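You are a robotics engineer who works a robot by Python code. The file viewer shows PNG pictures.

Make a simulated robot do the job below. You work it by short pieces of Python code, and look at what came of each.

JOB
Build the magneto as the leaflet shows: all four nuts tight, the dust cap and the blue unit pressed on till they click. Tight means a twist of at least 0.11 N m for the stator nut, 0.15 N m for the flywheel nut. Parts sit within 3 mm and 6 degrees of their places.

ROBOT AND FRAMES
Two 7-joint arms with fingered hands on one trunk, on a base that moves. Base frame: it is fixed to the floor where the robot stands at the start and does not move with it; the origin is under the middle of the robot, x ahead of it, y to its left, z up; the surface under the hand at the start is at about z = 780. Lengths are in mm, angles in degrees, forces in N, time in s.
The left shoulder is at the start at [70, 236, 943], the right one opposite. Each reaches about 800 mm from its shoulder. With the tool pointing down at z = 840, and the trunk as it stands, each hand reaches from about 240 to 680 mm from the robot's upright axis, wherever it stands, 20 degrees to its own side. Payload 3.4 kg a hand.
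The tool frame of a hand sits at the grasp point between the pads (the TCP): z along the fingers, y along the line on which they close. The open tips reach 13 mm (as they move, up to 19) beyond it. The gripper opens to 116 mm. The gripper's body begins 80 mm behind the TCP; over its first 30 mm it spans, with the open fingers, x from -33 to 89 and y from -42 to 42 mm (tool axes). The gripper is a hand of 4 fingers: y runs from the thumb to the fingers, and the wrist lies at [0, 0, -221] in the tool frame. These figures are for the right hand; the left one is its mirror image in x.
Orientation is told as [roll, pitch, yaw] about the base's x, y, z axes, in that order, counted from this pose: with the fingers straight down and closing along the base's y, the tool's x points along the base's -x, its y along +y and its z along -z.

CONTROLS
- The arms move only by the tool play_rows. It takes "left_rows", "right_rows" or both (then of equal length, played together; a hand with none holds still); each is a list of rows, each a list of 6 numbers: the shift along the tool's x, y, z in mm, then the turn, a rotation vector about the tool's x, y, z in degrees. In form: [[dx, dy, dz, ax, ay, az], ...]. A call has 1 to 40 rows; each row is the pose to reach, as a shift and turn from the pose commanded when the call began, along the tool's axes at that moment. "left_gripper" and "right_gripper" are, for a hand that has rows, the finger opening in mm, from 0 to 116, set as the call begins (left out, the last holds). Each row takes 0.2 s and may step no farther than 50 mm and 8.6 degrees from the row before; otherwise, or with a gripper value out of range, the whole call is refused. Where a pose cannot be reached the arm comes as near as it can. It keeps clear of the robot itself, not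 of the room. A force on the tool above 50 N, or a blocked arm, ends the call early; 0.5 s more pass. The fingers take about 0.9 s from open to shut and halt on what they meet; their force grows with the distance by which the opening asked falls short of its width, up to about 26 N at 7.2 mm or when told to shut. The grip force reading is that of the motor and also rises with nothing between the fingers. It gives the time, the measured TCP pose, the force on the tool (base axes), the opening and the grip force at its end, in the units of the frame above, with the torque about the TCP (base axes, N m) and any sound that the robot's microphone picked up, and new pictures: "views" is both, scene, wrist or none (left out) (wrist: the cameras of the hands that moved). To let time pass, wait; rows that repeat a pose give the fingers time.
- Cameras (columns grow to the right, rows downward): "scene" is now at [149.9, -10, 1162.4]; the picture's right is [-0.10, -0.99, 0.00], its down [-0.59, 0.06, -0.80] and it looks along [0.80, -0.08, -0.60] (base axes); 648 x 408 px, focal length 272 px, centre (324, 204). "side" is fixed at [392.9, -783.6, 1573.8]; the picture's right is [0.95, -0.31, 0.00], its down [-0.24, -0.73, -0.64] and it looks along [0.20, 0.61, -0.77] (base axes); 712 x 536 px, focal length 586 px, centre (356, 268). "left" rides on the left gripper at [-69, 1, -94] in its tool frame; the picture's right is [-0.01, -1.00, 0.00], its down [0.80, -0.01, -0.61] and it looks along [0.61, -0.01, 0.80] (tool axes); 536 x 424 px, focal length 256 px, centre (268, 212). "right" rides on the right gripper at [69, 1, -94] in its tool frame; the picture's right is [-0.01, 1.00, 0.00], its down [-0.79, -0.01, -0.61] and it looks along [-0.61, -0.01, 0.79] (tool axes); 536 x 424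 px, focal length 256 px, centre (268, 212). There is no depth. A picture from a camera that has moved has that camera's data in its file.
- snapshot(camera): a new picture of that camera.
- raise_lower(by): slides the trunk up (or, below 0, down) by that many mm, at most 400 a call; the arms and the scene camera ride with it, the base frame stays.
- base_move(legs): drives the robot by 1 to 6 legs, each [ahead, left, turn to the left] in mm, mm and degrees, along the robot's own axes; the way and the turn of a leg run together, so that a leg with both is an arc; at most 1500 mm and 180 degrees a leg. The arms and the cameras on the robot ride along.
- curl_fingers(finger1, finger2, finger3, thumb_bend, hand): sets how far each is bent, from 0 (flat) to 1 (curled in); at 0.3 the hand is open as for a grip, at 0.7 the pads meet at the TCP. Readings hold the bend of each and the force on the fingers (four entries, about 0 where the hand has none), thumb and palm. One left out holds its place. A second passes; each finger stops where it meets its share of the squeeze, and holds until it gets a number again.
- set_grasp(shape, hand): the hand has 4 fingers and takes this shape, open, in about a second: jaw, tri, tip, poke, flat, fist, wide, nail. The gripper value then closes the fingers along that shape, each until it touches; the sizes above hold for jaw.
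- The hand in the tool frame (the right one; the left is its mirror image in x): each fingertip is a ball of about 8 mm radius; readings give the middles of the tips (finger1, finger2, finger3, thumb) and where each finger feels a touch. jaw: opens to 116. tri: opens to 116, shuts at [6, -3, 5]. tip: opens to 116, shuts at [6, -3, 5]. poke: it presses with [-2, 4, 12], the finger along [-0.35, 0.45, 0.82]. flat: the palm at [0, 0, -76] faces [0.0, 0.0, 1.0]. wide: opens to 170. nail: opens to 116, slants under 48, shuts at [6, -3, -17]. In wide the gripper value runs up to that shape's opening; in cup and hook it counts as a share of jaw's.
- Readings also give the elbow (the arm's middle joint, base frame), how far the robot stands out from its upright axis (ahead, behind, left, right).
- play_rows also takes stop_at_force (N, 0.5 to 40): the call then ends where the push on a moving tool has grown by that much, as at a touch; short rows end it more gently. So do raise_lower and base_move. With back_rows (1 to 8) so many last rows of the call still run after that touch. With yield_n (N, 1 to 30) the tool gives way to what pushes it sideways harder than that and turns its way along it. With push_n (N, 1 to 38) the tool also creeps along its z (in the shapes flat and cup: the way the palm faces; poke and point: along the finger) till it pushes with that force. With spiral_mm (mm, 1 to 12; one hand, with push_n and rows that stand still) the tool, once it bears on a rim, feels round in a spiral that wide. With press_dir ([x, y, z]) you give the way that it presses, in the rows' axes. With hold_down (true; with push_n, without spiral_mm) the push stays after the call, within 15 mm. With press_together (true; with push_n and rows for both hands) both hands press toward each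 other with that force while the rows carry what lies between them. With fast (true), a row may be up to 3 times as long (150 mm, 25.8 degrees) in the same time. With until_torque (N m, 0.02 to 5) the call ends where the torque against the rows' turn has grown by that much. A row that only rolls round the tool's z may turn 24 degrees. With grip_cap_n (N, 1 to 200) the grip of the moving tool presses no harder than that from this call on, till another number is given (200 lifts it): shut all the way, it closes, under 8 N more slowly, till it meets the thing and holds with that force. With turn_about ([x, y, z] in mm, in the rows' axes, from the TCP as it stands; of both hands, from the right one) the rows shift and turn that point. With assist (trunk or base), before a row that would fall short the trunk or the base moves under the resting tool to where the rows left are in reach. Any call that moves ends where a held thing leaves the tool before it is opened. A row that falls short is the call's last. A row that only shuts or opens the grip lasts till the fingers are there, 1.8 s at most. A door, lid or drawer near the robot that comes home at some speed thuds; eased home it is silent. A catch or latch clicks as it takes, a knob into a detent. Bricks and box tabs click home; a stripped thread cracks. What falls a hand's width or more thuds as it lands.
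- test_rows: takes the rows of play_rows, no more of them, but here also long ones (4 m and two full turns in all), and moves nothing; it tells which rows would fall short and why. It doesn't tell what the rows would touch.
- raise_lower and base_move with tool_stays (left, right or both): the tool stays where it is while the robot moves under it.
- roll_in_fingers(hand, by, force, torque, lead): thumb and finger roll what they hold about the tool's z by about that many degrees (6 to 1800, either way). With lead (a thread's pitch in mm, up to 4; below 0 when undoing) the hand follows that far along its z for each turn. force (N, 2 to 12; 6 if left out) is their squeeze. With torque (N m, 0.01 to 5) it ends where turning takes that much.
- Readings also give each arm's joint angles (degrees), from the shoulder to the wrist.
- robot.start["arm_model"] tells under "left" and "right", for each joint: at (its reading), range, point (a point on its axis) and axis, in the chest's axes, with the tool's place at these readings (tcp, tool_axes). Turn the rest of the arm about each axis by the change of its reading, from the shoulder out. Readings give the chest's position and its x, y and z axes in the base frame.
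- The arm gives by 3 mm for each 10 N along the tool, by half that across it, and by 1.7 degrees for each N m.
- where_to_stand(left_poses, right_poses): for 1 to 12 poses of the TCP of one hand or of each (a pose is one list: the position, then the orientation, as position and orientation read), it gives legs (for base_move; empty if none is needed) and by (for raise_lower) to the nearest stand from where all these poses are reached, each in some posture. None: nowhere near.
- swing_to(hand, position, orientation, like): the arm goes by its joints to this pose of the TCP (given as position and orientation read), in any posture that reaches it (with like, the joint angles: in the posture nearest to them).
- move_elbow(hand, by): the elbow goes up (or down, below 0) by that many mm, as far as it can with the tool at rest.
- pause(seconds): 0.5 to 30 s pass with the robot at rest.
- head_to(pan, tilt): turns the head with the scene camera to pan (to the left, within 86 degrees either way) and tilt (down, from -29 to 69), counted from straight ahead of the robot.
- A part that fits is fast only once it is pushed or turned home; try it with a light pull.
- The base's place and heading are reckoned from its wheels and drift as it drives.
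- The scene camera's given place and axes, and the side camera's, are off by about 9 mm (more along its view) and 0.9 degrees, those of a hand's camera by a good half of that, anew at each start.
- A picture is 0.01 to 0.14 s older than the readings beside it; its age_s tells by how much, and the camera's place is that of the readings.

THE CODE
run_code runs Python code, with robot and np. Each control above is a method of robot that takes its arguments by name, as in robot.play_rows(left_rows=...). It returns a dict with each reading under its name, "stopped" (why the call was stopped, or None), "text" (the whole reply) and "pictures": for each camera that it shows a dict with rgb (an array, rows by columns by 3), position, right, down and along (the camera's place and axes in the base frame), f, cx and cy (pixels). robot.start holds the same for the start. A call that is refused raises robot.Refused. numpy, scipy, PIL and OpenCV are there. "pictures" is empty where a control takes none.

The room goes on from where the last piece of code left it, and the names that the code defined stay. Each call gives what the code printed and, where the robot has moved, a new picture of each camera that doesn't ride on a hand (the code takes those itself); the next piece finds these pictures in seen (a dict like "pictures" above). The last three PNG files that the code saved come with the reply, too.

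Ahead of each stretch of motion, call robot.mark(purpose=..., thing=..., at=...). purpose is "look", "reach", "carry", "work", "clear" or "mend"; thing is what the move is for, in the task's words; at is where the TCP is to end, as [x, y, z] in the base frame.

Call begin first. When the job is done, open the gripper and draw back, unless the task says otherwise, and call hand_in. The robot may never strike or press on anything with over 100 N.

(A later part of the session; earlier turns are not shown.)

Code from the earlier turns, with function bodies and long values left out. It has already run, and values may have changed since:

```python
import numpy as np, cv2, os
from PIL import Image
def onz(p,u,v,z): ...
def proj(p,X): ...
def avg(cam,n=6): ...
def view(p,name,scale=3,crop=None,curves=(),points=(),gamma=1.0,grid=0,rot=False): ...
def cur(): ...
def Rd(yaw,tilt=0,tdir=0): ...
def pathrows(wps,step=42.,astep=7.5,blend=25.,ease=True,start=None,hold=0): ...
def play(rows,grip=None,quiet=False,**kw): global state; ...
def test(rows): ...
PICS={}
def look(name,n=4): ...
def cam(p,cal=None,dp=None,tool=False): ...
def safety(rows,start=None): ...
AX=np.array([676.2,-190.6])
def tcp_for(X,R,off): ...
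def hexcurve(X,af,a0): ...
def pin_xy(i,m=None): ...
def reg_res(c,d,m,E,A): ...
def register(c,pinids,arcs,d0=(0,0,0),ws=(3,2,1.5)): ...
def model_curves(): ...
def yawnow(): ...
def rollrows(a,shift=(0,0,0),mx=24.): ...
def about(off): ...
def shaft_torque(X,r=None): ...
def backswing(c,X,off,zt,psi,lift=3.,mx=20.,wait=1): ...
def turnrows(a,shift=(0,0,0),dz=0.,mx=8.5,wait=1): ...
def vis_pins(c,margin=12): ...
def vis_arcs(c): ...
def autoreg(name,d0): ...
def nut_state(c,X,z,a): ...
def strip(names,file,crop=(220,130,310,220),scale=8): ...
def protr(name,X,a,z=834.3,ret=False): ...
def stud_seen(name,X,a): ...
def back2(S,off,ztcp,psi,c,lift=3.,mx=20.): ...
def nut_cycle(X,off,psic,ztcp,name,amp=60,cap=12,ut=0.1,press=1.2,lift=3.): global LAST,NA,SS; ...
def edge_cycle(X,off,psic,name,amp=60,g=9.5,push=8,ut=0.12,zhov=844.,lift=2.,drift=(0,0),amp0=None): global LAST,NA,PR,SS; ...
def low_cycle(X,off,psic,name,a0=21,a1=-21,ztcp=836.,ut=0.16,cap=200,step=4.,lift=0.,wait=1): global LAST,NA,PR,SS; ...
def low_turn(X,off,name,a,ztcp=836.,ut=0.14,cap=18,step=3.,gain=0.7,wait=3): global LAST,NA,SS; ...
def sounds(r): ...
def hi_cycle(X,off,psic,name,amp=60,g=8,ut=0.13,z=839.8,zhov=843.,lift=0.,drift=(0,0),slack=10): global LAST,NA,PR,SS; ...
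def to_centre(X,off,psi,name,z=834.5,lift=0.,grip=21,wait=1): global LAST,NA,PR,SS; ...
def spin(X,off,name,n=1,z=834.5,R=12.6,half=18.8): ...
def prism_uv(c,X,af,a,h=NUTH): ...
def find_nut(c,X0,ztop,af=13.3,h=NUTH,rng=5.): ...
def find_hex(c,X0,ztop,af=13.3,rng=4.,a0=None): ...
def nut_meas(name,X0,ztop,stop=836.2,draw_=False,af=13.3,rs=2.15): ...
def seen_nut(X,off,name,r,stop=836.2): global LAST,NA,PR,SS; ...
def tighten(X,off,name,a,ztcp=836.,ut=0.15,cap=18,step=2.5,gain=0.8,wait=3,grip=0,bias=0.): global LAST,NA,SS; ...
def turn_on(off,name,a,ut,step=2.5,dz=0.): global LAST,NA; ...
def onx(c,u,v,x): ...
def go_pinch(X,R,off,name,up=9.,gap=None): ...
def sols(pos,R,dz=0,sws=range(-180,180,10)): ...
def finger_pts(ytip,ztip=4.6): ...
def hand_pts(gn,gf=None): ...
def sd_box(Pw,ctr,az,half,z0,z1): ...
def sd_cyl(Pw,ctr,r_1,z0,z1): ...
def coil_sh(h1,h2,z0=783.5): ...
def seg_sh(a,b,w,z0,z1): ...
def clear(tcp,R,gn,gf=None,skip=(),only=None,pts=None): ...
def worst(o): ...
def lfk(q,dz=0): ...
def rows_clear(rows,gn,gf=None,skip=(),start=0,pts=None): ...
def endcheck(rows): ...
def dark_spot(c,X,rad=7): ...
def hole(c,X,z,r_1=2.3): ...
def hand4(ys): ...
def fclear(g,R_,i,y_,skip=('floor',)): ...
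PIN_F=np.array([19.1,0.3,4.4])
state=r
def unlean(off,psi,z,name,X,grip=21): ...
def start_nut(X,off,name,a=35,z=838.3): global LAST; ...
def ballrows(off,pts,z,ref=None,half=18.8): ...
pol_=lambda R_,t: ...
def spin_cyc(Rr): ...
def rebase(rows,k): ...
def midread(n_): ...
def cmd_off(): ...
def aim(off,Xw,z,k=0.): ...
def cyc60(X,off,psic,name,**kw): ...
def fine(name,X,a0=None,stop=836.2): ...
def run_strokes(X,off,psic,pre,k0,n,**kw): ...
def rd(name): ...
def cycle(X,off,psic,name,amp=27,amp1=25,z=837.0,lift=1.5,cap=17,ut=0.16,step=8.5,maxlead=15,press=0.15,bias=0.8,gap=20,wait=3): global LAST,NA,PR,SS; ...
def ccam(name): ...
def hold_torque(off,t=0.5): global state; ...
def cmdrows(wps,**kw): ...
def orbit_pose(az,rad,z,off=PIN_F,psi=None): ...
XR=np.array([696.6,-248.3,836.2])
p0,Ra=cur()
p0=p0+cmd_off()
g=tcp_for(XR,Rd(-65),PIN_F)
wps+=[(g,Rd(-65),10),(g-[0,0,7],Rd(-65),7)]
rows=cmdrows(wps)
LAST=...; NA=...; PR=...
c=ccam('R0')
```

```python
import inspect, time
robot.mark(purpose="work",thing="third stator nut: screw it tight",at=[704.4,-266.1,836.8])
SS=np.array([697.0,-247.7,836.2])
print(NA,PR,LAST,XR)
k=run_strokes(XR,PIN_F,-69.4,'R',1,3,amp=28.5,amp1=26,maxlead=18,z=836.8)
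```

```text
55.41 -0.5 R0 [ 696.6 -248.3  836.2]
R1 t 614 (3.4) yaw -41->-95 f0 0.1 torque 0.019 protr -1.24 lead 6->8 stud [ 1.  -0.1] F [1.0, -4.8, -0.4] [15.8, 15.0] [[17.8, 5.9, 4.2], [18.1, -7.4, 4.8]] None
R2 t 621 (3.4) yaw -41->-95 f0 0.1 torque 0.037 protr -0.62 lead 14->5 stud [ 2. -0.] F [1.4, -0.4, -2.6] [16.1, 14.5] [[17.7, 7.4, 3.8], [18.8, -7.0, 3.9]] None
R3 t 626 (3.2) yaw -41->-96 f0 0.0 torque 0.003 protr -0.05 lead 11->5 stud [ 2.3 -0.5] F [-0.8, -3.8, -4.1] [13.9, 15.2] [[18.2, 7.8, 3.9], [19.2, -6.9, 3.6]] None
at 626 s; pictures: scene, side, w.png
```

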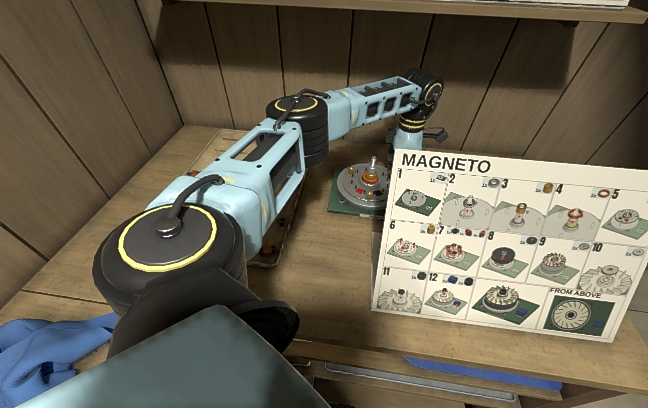

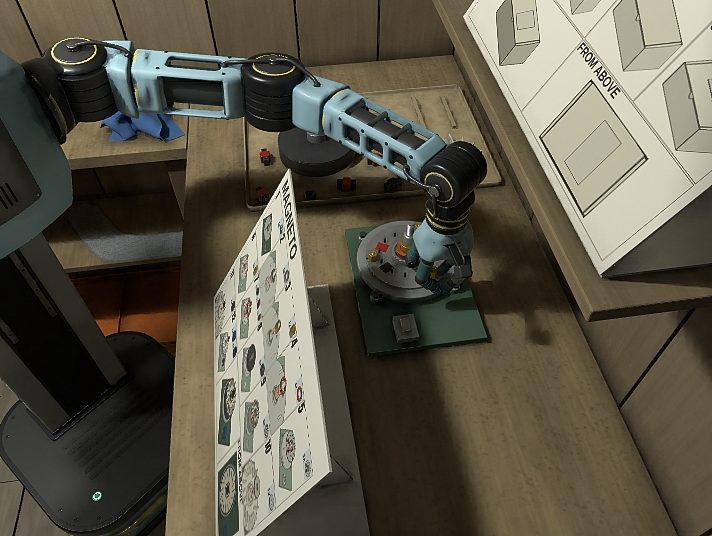

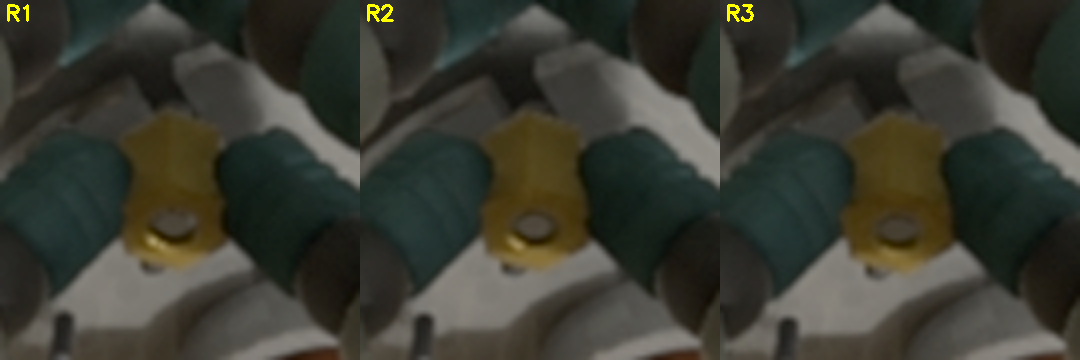

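```python
k=run_strokes(XR,PIN_F,-69.4,'R',4,7,amp=28.5,amp1=26,maxlead=18,z=836.6)
```

```text
R4 t 632 (3.6) yaw -41->-95 f0 0.1 torque 0.014 protr 0.06 lead 10->10 stud [ 1.5 -0.5] F [0.1, -1.0, -1.9] [14.3, 14.8] [[18.3, 7.3, 4.1], [18.7, -7.0, 3.6]] None
R5 t 638 (3.2) yaw -41->-95 f0 0.1 torque -0.014 protr 0.12 lead 16->9 stud [ 1.  -0.6] F [1.4, 0.1, -0.3] [16.1, 14.5] [[17.8, 7.5, 3.6], [18.9, -6.9, 3.3]] None
R6 t 643 (3.5) yaw -41->-96 f0 0.1 torque 0.023 protr -1.05 lead 15->-28 stud [5.2 0.3] F [0.3, -7.9, -1.9] [15.0, 14.5] [[21.3, 6.8, 4.6], [19.7, -6.1, 4.4]] None
R7 t 649 (2.7) yaw -66->-95 f0 0.1 torque 0.053 protr 0.23 lead 2->2 stud [ 1.8 -0.5] F [0.4, -2.5, 0.3] [15.2, 15.2] [[19.6, 7.0, 4.8], [19.3, -6.6, 4.4]] None
R8 t 654 (2.9) yaw -41->-96 f0 0.1 torque -0.007 protr 0.04 lead 8->5 stud [ 1.9 -0.2] F [0.2, -4.1, -0.6] [16.7, 16.6] [[17.9, 6.7, 4.9], [19.1, -7.3, 4.6]] None
R9 t 659 (3.4) yaw -41->-95 f0 0.1 torque -0.016 protr -0.92 lead 10->9 stud [0.5 0.3] F [-2.5, -0.5, -0.7] [15.2, 17.2] [[18.3, 8.0, 3.8], [19.3, -6.1, 5.0]] None
R10 t 665 (3.5) yaw -41->-96 f0 0.1 torque 0.014 protr 0.51 lead 15->12 stud [ 2.  -0.1] F [-2.0, -0.8, -2.3] [13.9, 15.2] [[17.8, 7.5, 3.7], [18.5, -6.5, 4.2]] None
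at 665 s; pictures: scene, side, w.png
```

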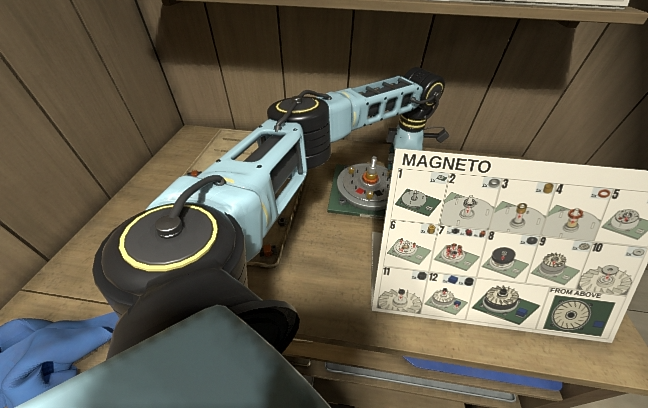

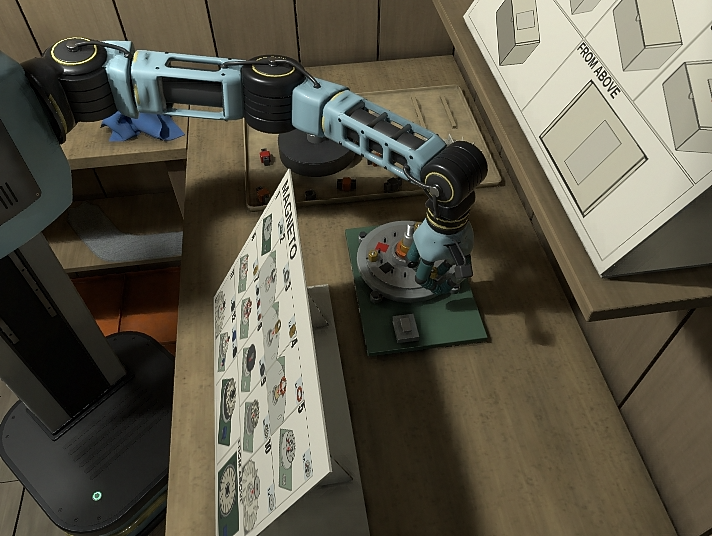

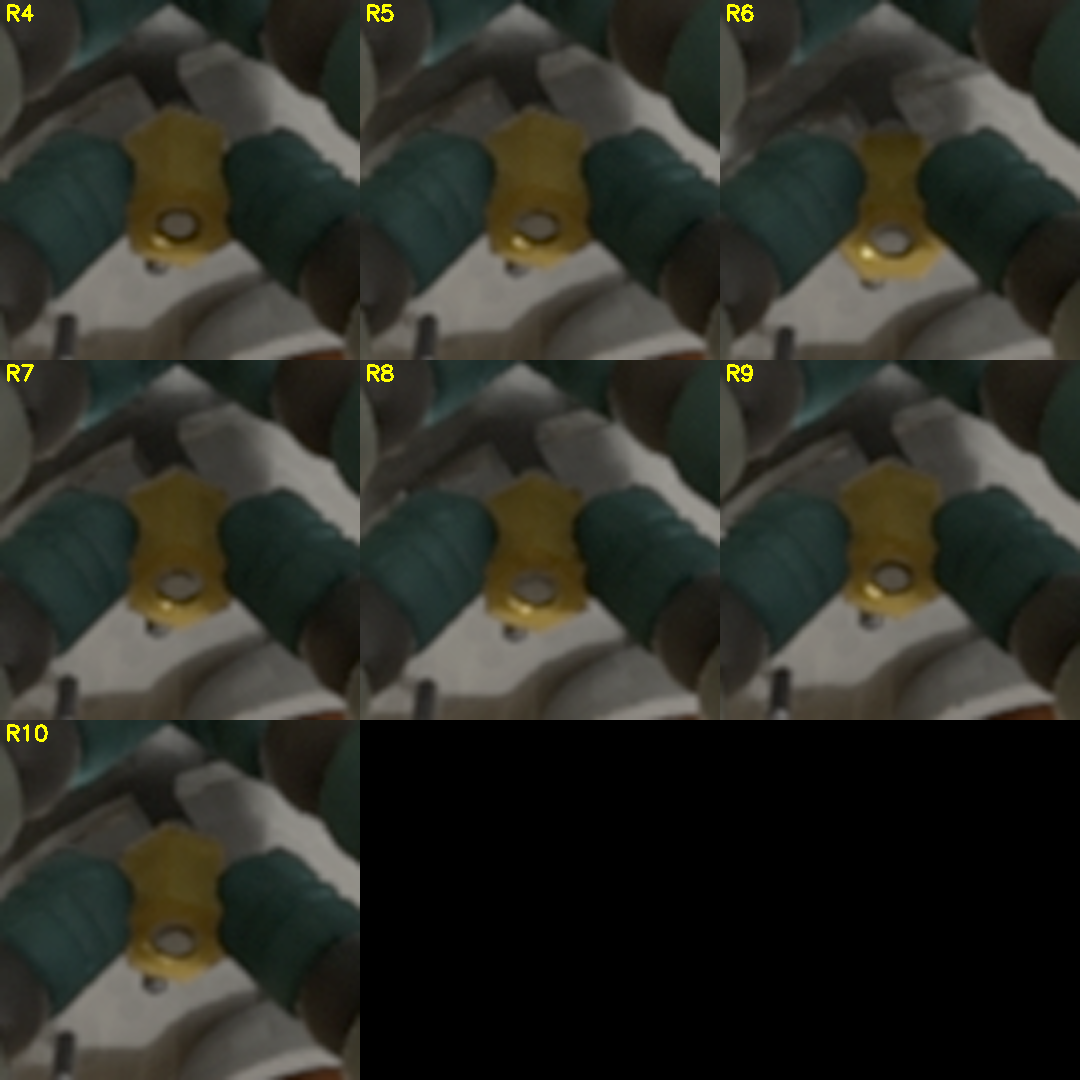

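```python
SS=np.array([697.1,-246.7,836.2]);PR=0.35
k=run_strokes(XR,PIN_F,-69.4,'R',11,7,amp=28.5,amp1=26,maxlead=16,z=836.3)
```

```text
R11 t 669 (2.0) yaw -87->-95 f0 0.1 torque 0.025 protr 0.84 lead 3->2 stud [ 0.  -1.4] F [0.7, -0.8, -2.0] [16.1, 15.3] [[19.8, 5.6, 5.4], [18.4, -8.4, 3.8]] None
R12 t 674 (3.1) yaw -41->-95 f0 0.1 torque 0.043 protr 0.83 lead 8->5 stud [ 0.9 -0.9] F [-0.4, -0.5, -0.4] [15.9, 16.3] [[18.2, 6.2, 4.3], [19.3, -7.7, 4.4]] None
R13 t 679 (3.3) yaw -41->-95 f0 0.2 torque 0.003 protr 1.07 lead 11->8 stud [ 1.3 -0.5] F [-0.1, -2.3, -0.3] [15.0, 14.9] [[18.1, 6.3, 3.9], [18.7, -6.9, 3.9]] None
R14 t 685 (3.1) yaw -41->-95 f0 0.1 torque -0.020 protr 1.14 lead 14->4 stud [ 0.4 -0.8] F [2.6, -4.8, 2.2] [18.2, 15.6] [[17.9, 7.0, 4.4], [18.9, -8.2, 3.5]] None
R15 t 691 (3.5) yaw -40->-96 f0 0.1 torque 0.039 protr 1.54 lead 9->4 stud [ 1.  -0.9] F [-0.6, -4.4, -2.3] [14.4, 14.5] [[18.0, 5.9, 4.3], [18.9, -7.7, 3.6]] None
R16 t 697 (3.3) yaw -41->-95 f0 0.8 torque 0.036 protr 1.78 lead 9->3 stud [ 0.3 -0.1] F [1.7, -1.9, -2.5] [15.6, 14.4] [[18.4, 7.3, 3.9], [18.8, -7.1, 3.5]] None
R17 t 703 (3.4) yaw -41->-95 f0 0.1 torque 0.017 protr 2.22 lead 9->8 stud [ 1.5 -1.1] F [0.6, -2.8, -2.6] [15.2, 14.0] [[18.0, 5.7, 4.3], [19.4, -8.3, 3.6]] None
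at 703 s; pictures: scene, side, w.png
```

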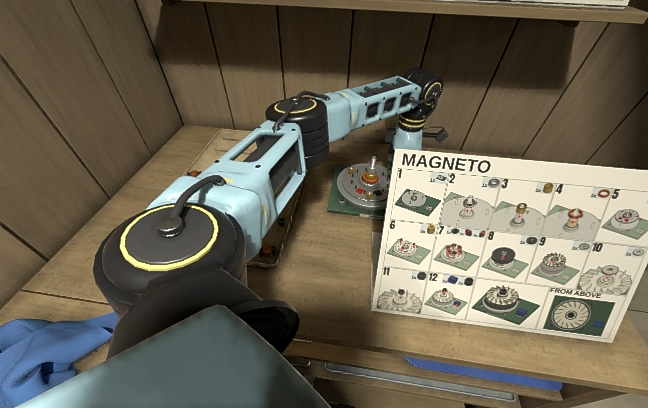

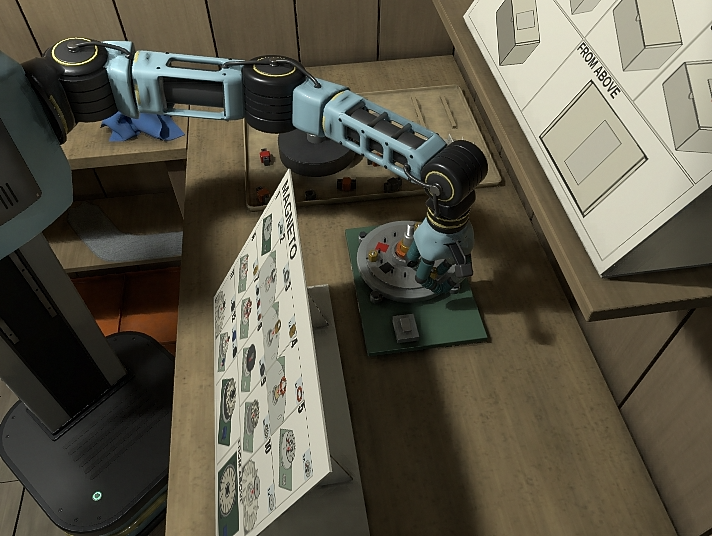

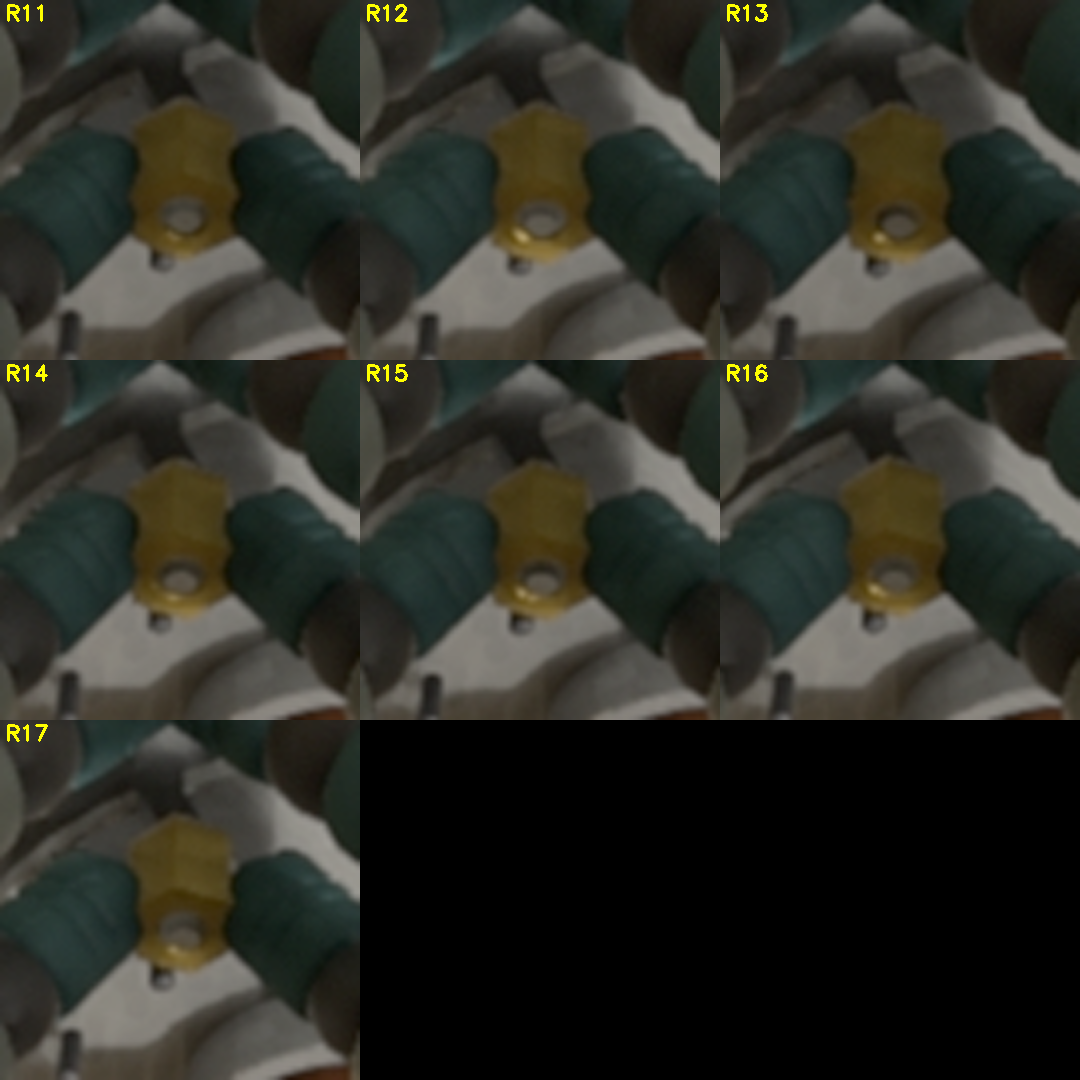

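```python
SS=np.array([696.7,-246.7,836.2])
k=run_strokes(XR,PIN_F,-69.4,'R',18,8,amp=28.5,amp1=26,maxlead=16,z=836.0)
```

```text
R18 t 709 (3.2) yaw -41->-96 f0 0.4 torque 0.033 protr 1.83 lead 13->4 stud [ 0.2 -0.9] F [4.6, -2.6, 1.7] [19.1, 14.3] [[17.9, 6.2, 5.0], [18.7, -8.8, 3.9]] None
R19 t 714 (3.1) yaw -41->-96 f0 0.2 torque 0.010 protr 2.90 lead 9->7 stud [2.4 0. ] F [2.4, -1.9, 0.7] [17.6, 15.4] [[17.6, 7.3, 3.5], [18.8, -7.3, 3.3]] None
R20 t 720 (3.3) yaw -41->-96 f0 0.1 torque 0.009 protr 3.08 lead 12->8 stud [ 1.7 -0.8] F [4.2, -4.0, -1.1] [18.1, 14.1] [[17.9, 6.7, 5.3], [18.6, -7.9, 4.5]] None
R21 t 726 (3.1) yaw -40->-96 f0 0.1 torque 0.041 protr 2.42 lead 12->6 stud [ 1.  -0.8] F [6.2, -1.4, 2.5] [19.1, 14.0] [[18.2, 6.4, 5.0], [19.1, -7.5, 4.3]] None
R22 t 732 (3.6) yaw -41->-96 f0 0.1 torque -0.002 protr 3.00 lead 11->6 stud [ 2.6 -0.2] F [-1.2, -0.3, -2.5] [13.7, 14.6] [[18.8, 7.5, 4.0], [19.4, -7.5, 3.9]] None
R23 t 738 (3.3) yaw -41->-96 f0 0.1 torque -0.026 protr 2.25 lead 11->6 stud [ 0.5 -0.6] F [4.5, -3.9, 0.5] [17.9, 13.8] [[18.6, 6.9, 4.6], [19.5, -8.3, 4.1]] None
R24 t 744 (3.1) yaw -41->-96 f0 1.1 torque 0.019 protr 4.01 lead 11->7 stud [0.9 0.4] F [3.1, -4.5, 0.4] [18.3, 16.0] [[18.3, 8.0, 4.0], [20.4, -7.0, 3.8]] None
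R25 t 749 (3.1) yaw -41->-95 f0 0.1 torque 0.018 protr 3.55 lead 12->8 stud [ 1.4 -0.4] F [-0.2, -0.7, 0.5] [15.7, 14.7] [[18.4, 7.3, 4.0], [19.3, -7.5, 3.9]] None
at 749 s; pictures: scene, side, w.png
```

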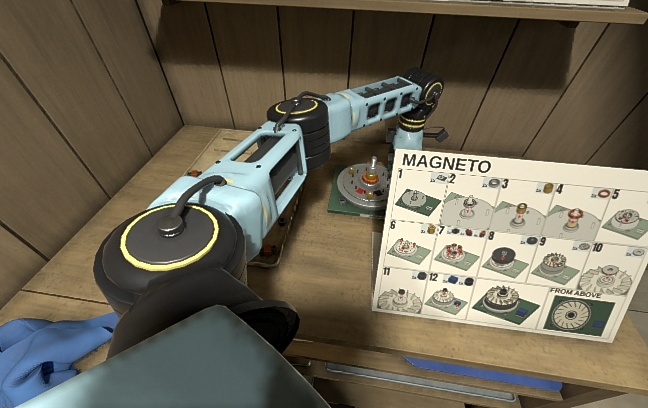

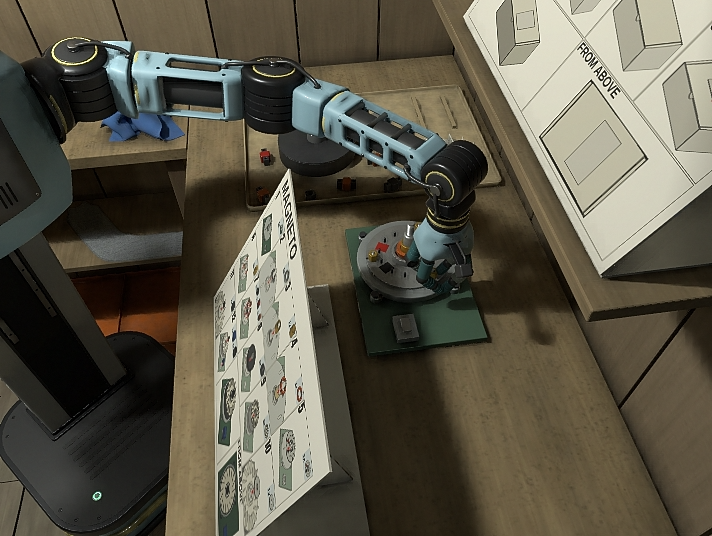

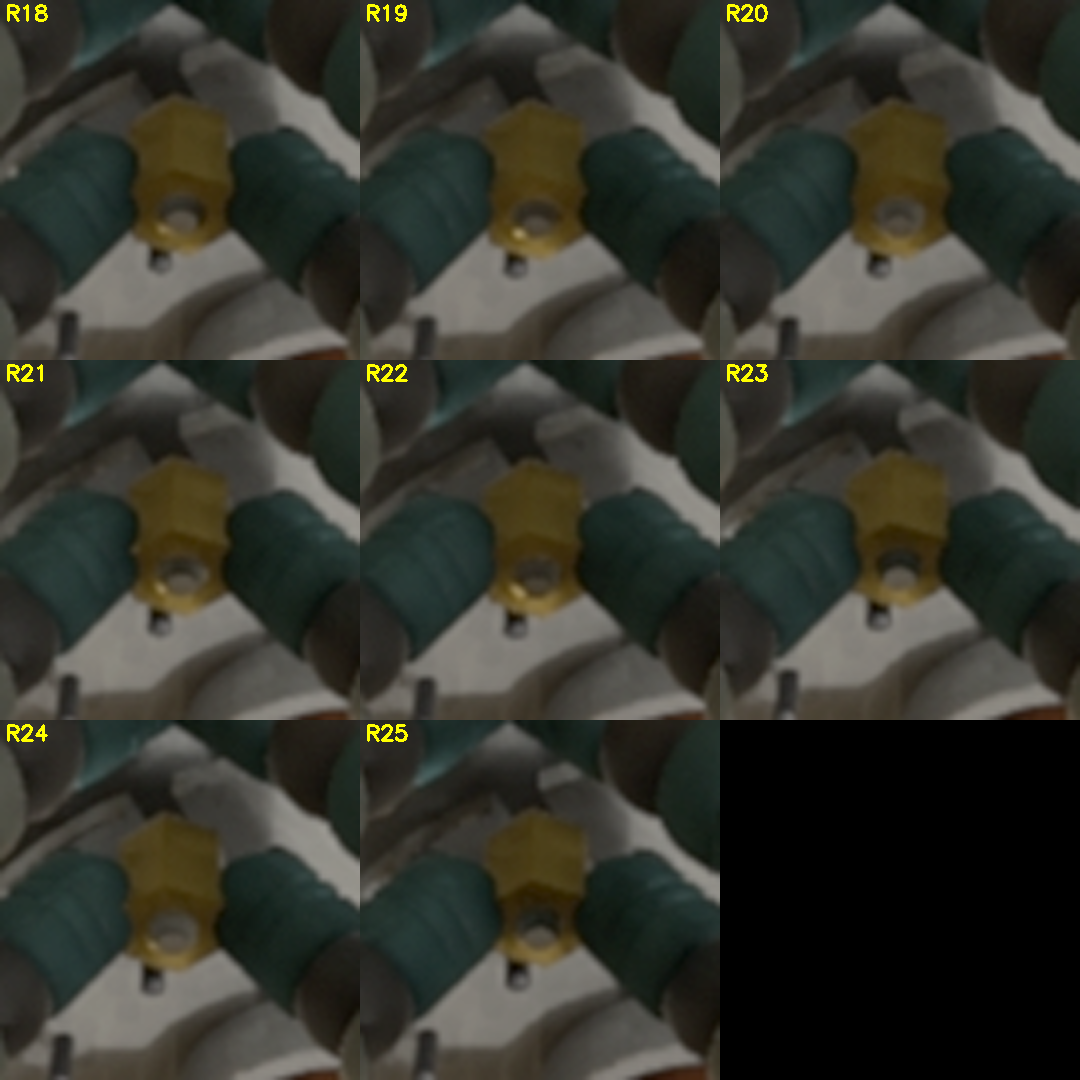

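```python
SS=np.array([697.2,-246.7,836.2]);PR=3.1
k=run_strokes(XR,PIN_F,-69.4,'R',26,3,amp=28.5,amp1=26,maxlead=16,z=835.7)
```

```text
R26 t 755 (3.6) yaw -41->-96 f0 0.3 torque -0.024 protr 4.21 lead 14->9 stud [ 2.8 -0.8] F [2.2, -2.0, -2.5] [15.3, 13.6] [[17.7, 6.8, 3.7], [18.9, -8.4, 4.1]] None
R27 t 761 (3.4) yaw -41->-95 f0 0.1 torque 0.069 protr 2.69 lead 14->11 stud [ 0.4 -1. ] F [3.2, -3.9, -2.2] [17.2, 14.7] [[18.0, 7.2, 3.7], [20.7, -8.0, 4.1]] None
R28 t 765 (2.1) yaw -88->-95 f0 0.1 torque 0.115 protr 2.70 lead 3->13 stud [ 0.  -0.8] F [1.7, -1.2, 0.7] [18.3, 16.9] [[17.2, 6.6, 5.2], [19.3, -8.5, 4.6]] None
at 765 s; pictures: scene, side, w.png
```

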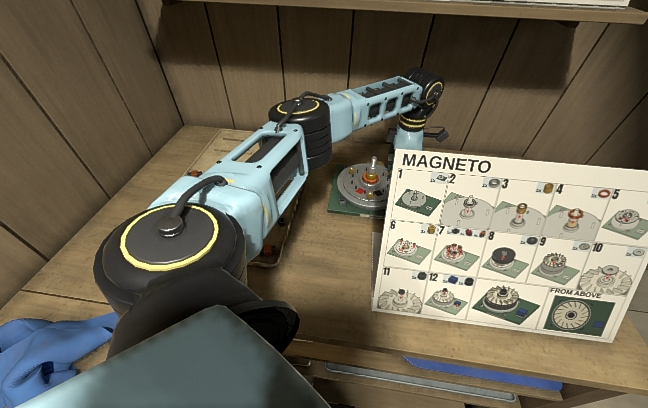

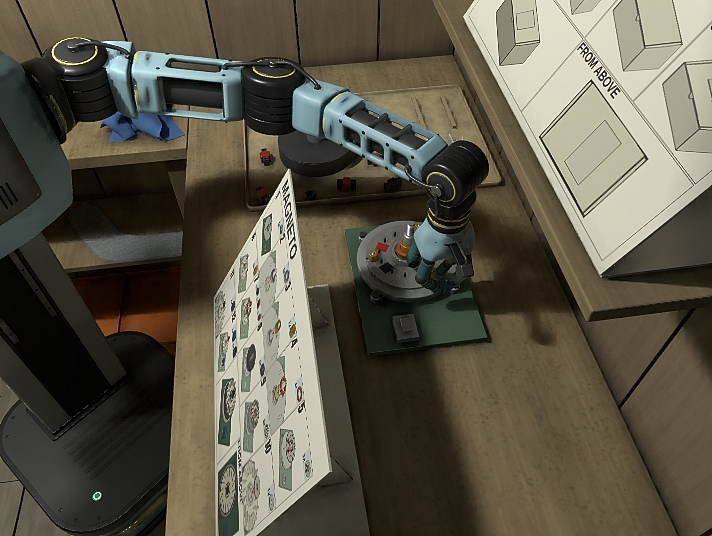

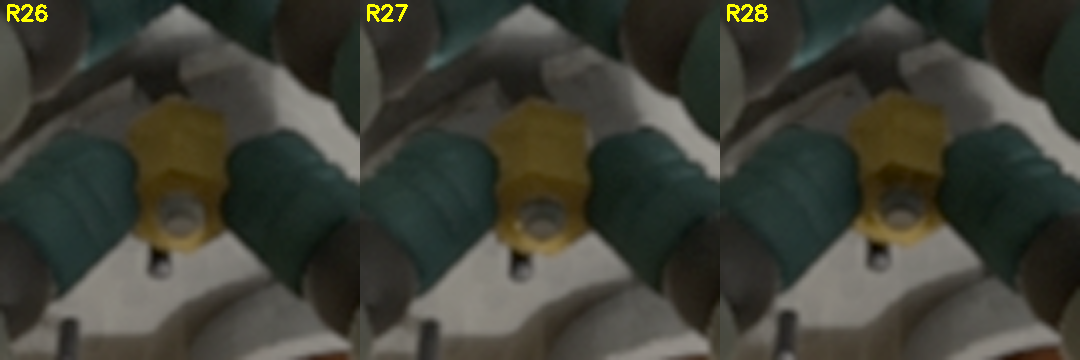

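```python
PR=3.0
r=turn_on(PIN_F,'R29',5,0.08)
hold_torque(PIN_F)
strip(['R28','R29'],'w.png',scale=4,crop=(220,190,310,280))
```

```text
turn t 1.3 yaw -100.1 z 836.0 torque 0.114 flats 7.9 -> 55.0 (if followed 2.9) F [1.4, -1.9, -0.5] [1.85, -2.3, 0.13] M [-0.01, -0.03, 0.08] [0.0, 18.8, 17.4, 0.1, 0.0, 0.0] [[-18.6, 5.7, 3.6], [-18.3, -4.7, 2.4]] [None, [18.4, 7.3, 4.7], [18.6, -7.8, 4.7], None] None
torque 0.145 [ 1.54 -1.81  0.17] [-0.02, -0.02, 0.11] [0.1, 18.9, 17.5, 0.0, 0.1, 0.0] [None, [17.7, 7.4, 4.6], [19.0, -7.7, 5.0], None]
at 766 s; pictures: scene, side, w.png
```

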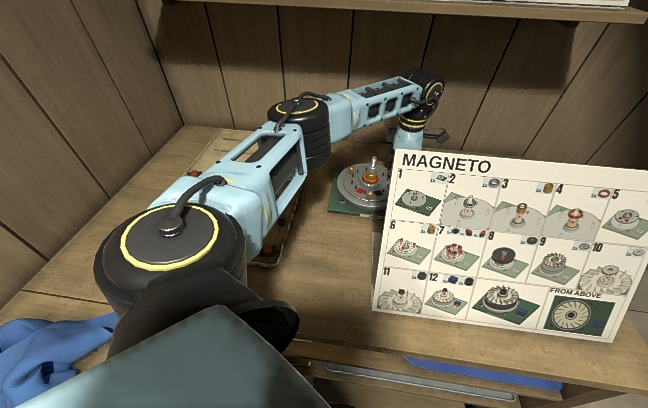

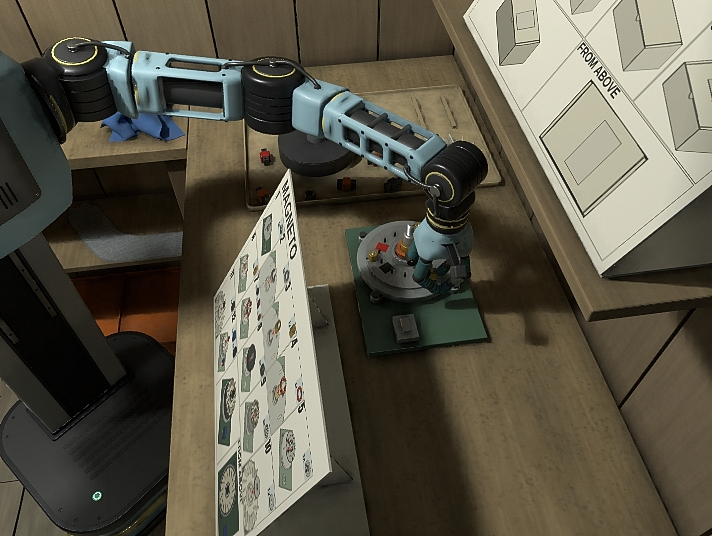

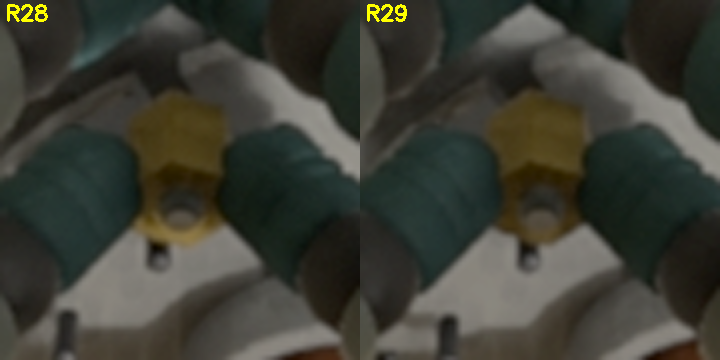

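```python
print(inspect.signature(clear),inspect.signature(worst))
for ps in (-100,-104,-108):
    R_=Rd(ps);tc=tcp_for(np.r_[697.2,-246.7,835.7-4.4],R_,PIN_F)
    print(ps,tc.round(1),clear(tc,R_,14))
```

```text
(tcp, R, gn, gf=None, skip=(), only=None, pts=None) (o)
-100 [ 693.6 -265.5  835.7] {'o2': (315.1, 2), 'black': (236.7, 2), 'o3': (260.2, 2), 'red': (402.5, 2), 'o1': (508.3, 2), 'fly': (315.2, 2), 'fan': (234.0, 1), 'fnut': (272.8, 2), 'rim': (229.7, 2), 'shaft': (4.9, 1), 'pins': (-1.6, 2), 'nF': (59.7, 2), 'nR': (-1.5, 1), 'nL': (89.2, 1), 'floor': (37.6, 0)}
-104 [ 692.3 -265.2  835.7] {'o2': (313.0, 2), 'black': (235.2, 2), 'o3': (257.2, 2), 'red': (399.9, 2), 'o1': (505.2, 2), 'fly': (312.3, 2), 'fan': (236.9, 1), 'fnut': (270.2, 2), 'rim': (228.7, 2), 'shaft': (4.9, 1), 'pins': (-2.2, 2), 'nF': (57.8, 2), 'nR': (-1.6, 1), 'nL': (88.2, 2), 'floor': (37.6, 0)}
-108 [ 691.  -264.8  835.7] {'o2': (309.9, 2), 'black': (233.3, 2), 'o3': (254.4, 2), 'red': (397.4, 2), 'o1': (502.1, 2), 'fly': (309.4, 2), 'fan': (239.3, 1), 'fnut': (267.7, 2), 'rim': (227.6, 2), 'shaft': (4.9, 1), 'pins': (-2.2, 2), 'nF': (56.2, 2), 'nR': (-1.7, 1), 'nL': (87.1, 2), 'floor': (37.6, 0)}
at 766 s; pictures: none, as the robot has not moved
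```

```python
r=turn_on(PIN_F,'R30',6,0.08)
hold_torque(PIN_F)
strip(['R28','R29','R30'],'w.png',scale=4,crop=(220,190,310,280))
```

```text
turn t 1.2 yaw -103.7 z 836.4 torque 0.209 flats 55.0 -> 55.0 (if followed 51.4) F [0.8, -2.7, 0.0] None M [-0.02, -0.01, 0.18] [0.0, 19.2, 20.7, 0.0, 0.0, 0.0] [[-18.6, 5.7, 3.6], [-18.3, -4.7, 2.4]] [None, [18.3, 6.7, 5.5], [19.7, -8.6, 5.3], None] stopped in row 4 (left hand): the torque grew by the amount asked; the commanded pose is now the measured one
torque 0.140 [ 1.23 -1.57  0.09] [0.0, 0.0, 0.11] [0.1, 19.0, 19.9, 0.0, 0.0, 0.0] [None, [17.1, 6.5, 4.3], [19.8, -9.8, 6.6], None]
at 768 s; pictures: scene, side, w.png
```

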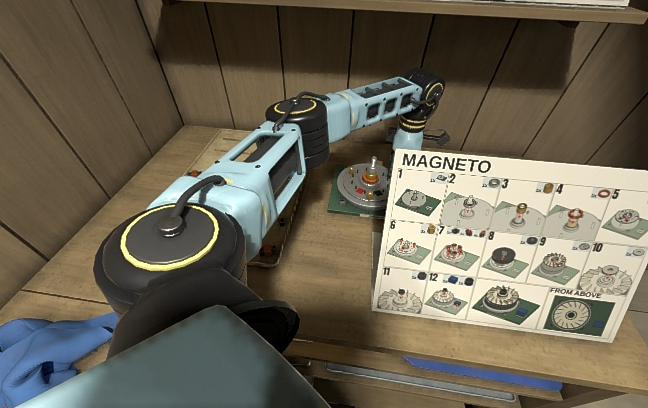

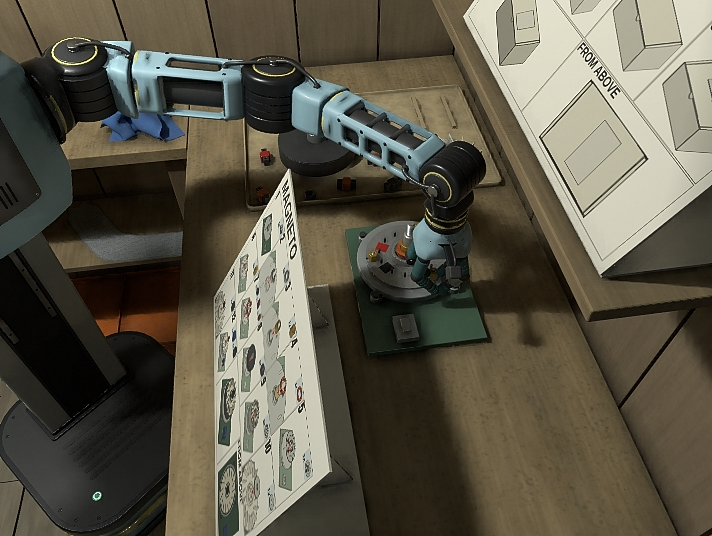

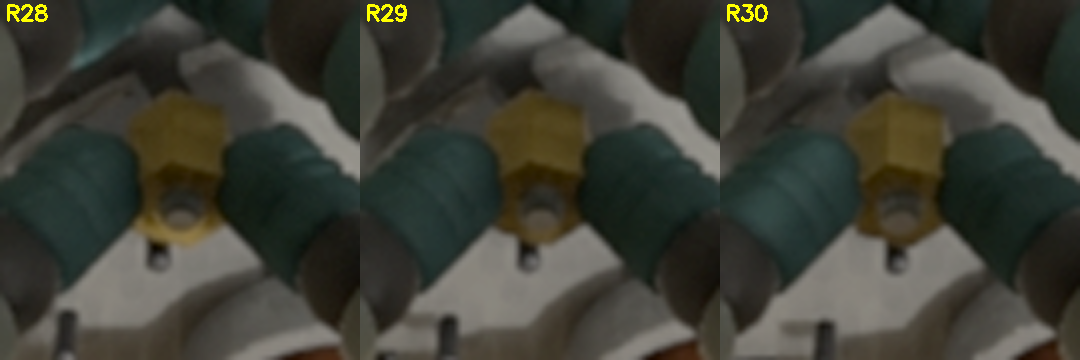

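```python
for ps in range(-25,-112,-5):
    R_=Rd(ps)
    out=[]
    for z_,g in ((835.7,14),(835.7,20),(837,14)):
        tc=tcp_for(np.r_[697.2,-246.7,z_-4.4],R_,PIN_F);o=clear(tc,R_,g,only=['pins','shaft']);out.append((o['pins'],o['shaft']))
    print(ps,out)
print([np.round(pin_xy(i),1) for i in range(12)])
c=cam(PICS['R30']);print(NA, fine('R30',XR), fine('R29',XR),fine('R28',XR))
```

```text
-25 [((-2.4, 1), (4.9, 1)), ((-2.4, 1), (4.9, 1)), ((-1.1, 1), (6.2, 1))]
-30 [((-2.2, 1), (4.9, 1)), ((-2.3, 1), (4.9, 1)), ((-1.2, 1), (6.2, 1))]
-35 [((-2.1, 1), (4.9, 1)), ((-1.8, 1), (4.9, 1)), ((-2.1, 1), (6.2, 1))]
-40 [((-1.2, 1), (4.9, 1)), ((-1.1, 1), (4.9, 1)), ((-1.2, 1), (6.2, 1))]
-45 [((-0.3, 1), (4.9, 1)), ((-0.1, 1), (4.9, 1)), ((0.2, 1), (6.2, 1))]
-50 [((0.6, 1), (4.9, 1)), ((1.0, 1), (4.9, 1)), ((1.5, 1), (6.2, 1))]
-55 [((1.6, 1), (4.9, 1)), ((2.1, 1), (4.9, 1)), ((2.4, 1), (6.2, 1))]
-60 [((2.7, 1), (4.9, 1)), ((3.4, 1), (4.9, 1)), ((3.4, 1), (6.2, 1))]
-65 [((3.7, 1), (4.9, 1)), ((4.6, 1), (4.9, 1)), ((4.4, 1), (6.2, 1))]
-70 [((4.7, 2), (4.9, 1)), ((5.7, 2), (4.9, 1)), ((5.4, 2), (6.2, 1))]
-75 [((3.6, 2), (4.9, 1)), ((4.4, 2), (4.9, 1)), ((4.3, 2), (6.2, 1))]
-80 [((2.5, 2), (4.9, 1)), ((3.1, 2), (4.9, 1)), ((3.2, 2), (6.2, 1))]
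-85 [((1.4, 2), (4.9, 1)), ((1.9, 2), (4.9, 1)), ((2.2, 2), (6.2, 1))]
-90 [((0.3, 2), (4.9, 1)), ((0.7, 2), (4.9, 1)), ((1.3, 2), (6.2, 1))]
-95 [((-0.6, 2), (4.9, 1)), ((-0.4, 2), (4.9, 1)), ((-0.2, 2), (6.2, 1))]
-100 [((-1.6, 2), (4.9, 1)), ((-1.3, 2), (4.9, 1)), ((-1.6, 2), (6.2, 1))]
-105 [((-2.0, 2), (4.9, 1)), ((-2.0, 2), (4.9, 1)), ((-2.0, 2), (6.2, 1))]
-110 [((-2.3, 2), (4.9, 1)), ((-2.4, 2), (4.9, 1)), ((-1.0, 2), (6.2, 1))]
[array([ 649.2, -150.3]), array([ 631.7, -171.3]), array([ 627.8, -193.8]), array([ 637.2, -219.5]), array([ 654.8, -234.2]), array([ 681.7, -238.8]), array([ 703.2, -230.9]), array([ 720.7, -209.9]), array([ 724.6, -187.4]), array([ 715.2, -161.7]), array([ 697.6, -147. ]), array([ 670.7, -142.4])]
55.0 (np.float64(3.2597581381537566), np.float64(57.94), array([ 697.66, -247.98,  836.2 ]), np.float64(2.027960027200696)) (np.float64(3.2904567700574034), np.float64(57.01), array([ 696.9 , -248.01,  836.2 ]), np.float64(2.0891930875545017)) (np.float64(2.6797951815103715), np.float64(8.07), array([ 697.94, -248.36,  836.2 ]), np.float64(1.7223041890312552))
at 768 s; pictures: none, as the robot has not moved
```

```python
NA=57.5;PR=3.1;SS=np.array([697.2,-247.0,836.2])
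r,tq,lag=cycle(XR,PIN_F,-44,'R31',amp=7,amp1=8,z=836.2,cap=18,ut=0.18,step=2.5,maxlead=16,press=0.)
hold_torque(PIN_F)
strip(['R30','R31'],'w.png',scale=4,crop=(220,190,310,280))
```

```text
R31 t 774 (3.5) yaw -37->-52 f0 0.9 torque 0.156 protr 3.02 lead 5->15 stud [ 2. -2.] F [4.3, -2.5, -1.8] [19.0, 19.2] [[18.6, 6.4, 5.2], [19.2, -8.6, 3.7]] None
torque 0.181 [ 4.12 -1.9  -2.02] [0.0, -0.04, 0.14] [0.0, 18.8, 18.8, 0.0, 0.0, 0.1] [None, [19.3, 5.5, 5.6], [20.3, -8.7, 3.9], None]
at 775 s; pictures: scene, side, w.png
```

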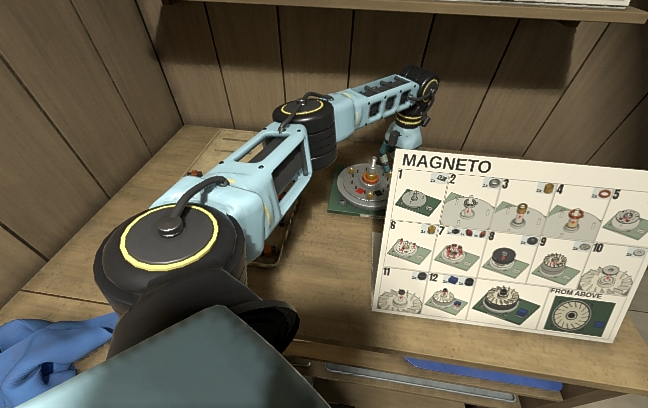

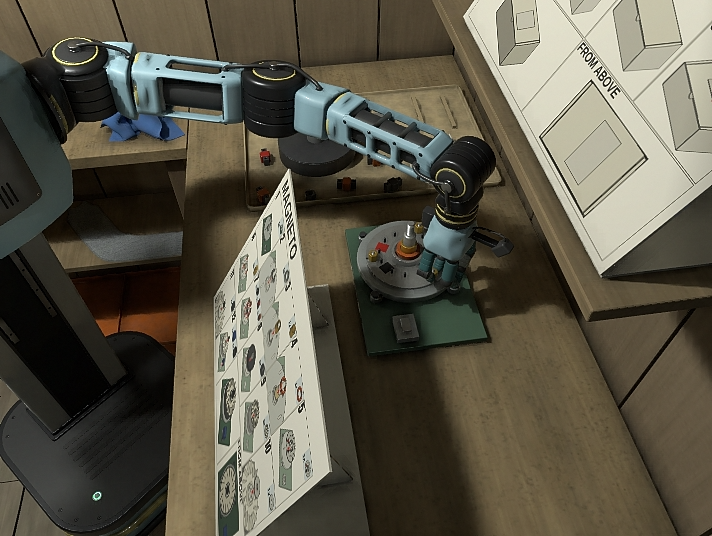

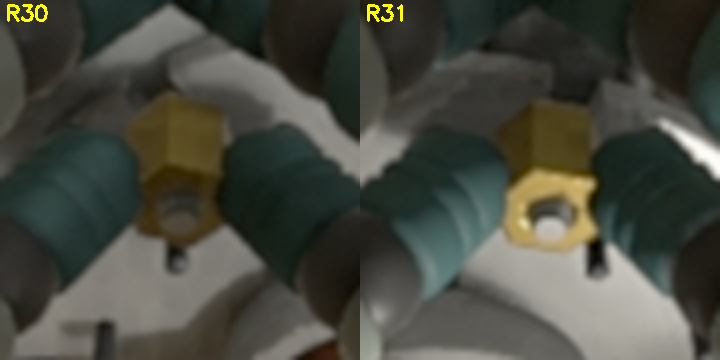

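```python
print(list(PICS.keys()))
sc=avg('scene',8)
Image.fromarray(view(sc,None,scale=5,crop=(372,145,648,345))).save('leaf.png')
```

```text
['H2', 'A', 'B', 'C', 'E', 'F', 'G', 'H', 'I', 'J', 'K', 'K2', 'K3', 'M', 'M2', 'M3', 'N1', 'N2', 'N3', 'O', 'O2', 'O3', 'O4', 'O5', 'O6', 'O7', 'O8', 'O9', 'Q1', 'Q2', 'Q3', 'Q4', 'Q5', 'Q6', 'Q7', 'Q8', 'ST1', 'ST2', 'ST3', 'ST4', 'ST5', 'ST6', 'ST7', 'ST8', 'ST9', 'ST10', 'ST11', 'ST12', 'ST13', 'ST14', 'U1', 'U2', 'V1', 'V2', 'V3', 'V4', 'V5', 'V6', 'V7', 'V8', 'V9', 'V10', 'V11', 'W0a', 'W0b', 'W1a', 'W1b', 'W2a', 'W2b', 'W3a', 'W3b', 'W4a', 'W4b', 'W5a', 'W5b', 'W6a', 'W6b', 'W7a', 'W7b', 'W8a', 'W8b', 'W9a', 'W9b', 'W10a', 'W10b', 'W11a', 'W11b', 'W12a', 'W12b', 'W13a', 'W13b', 'W14a', 'W14b', 'W15a', 'W15b', 'W16a', 'W16b', 'W17a', 'W17b', 'X0', 'X1', 'X2', 'X3', 'X4', 'X5', 'X6', 'Y0', 'Y1', 'Y2', 'Y3', 'Y4', 'Y5', 'Z0', 'Z1', 'Z2', 'Z3', 'Z4', 'Z5', 'Z6', 'Z7', 'Z8', 'Z9', 'Z10', 'Z11', 'Z12', 'Z13', 'Z14', 'Z15', 'Z16', 'Z17', 'L0a', 'L0b', 'L1a', 'L1b', 'L2a', 'L2b', 'L3a', 'L3b', 'L4', 'L5', 'L6', 'L7', 'L8', 'L9', 'L10', 'L11', 'L12', 'L13', 'L14', 'L15', 'L16', 'L17', 'M0', 'M1', 'M4', 'M5', 'M6', 'L18', 'L19', 'L20', 'L21', 'L22', 'L23', 'L24', 'L25', 'L26', 'L27', 'L28', 'L29', 'L30', 'R0', 'R1', 'R2', 'R3', 'R4', 'R5', 'R6', 'R7', 'R8', 'R9', 'R10', 'R11', 'R12', 'R13', 'R14', 'R15', 'R16', 'R17', 'R18', 'R19', 'R20', 'R21', 'R22', 'R23', 'R24', 'R25', 'R26', 'R27', 'R28', 'R29', 'R30', 'R31']
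at 775 s; pictures: leaf.png
```

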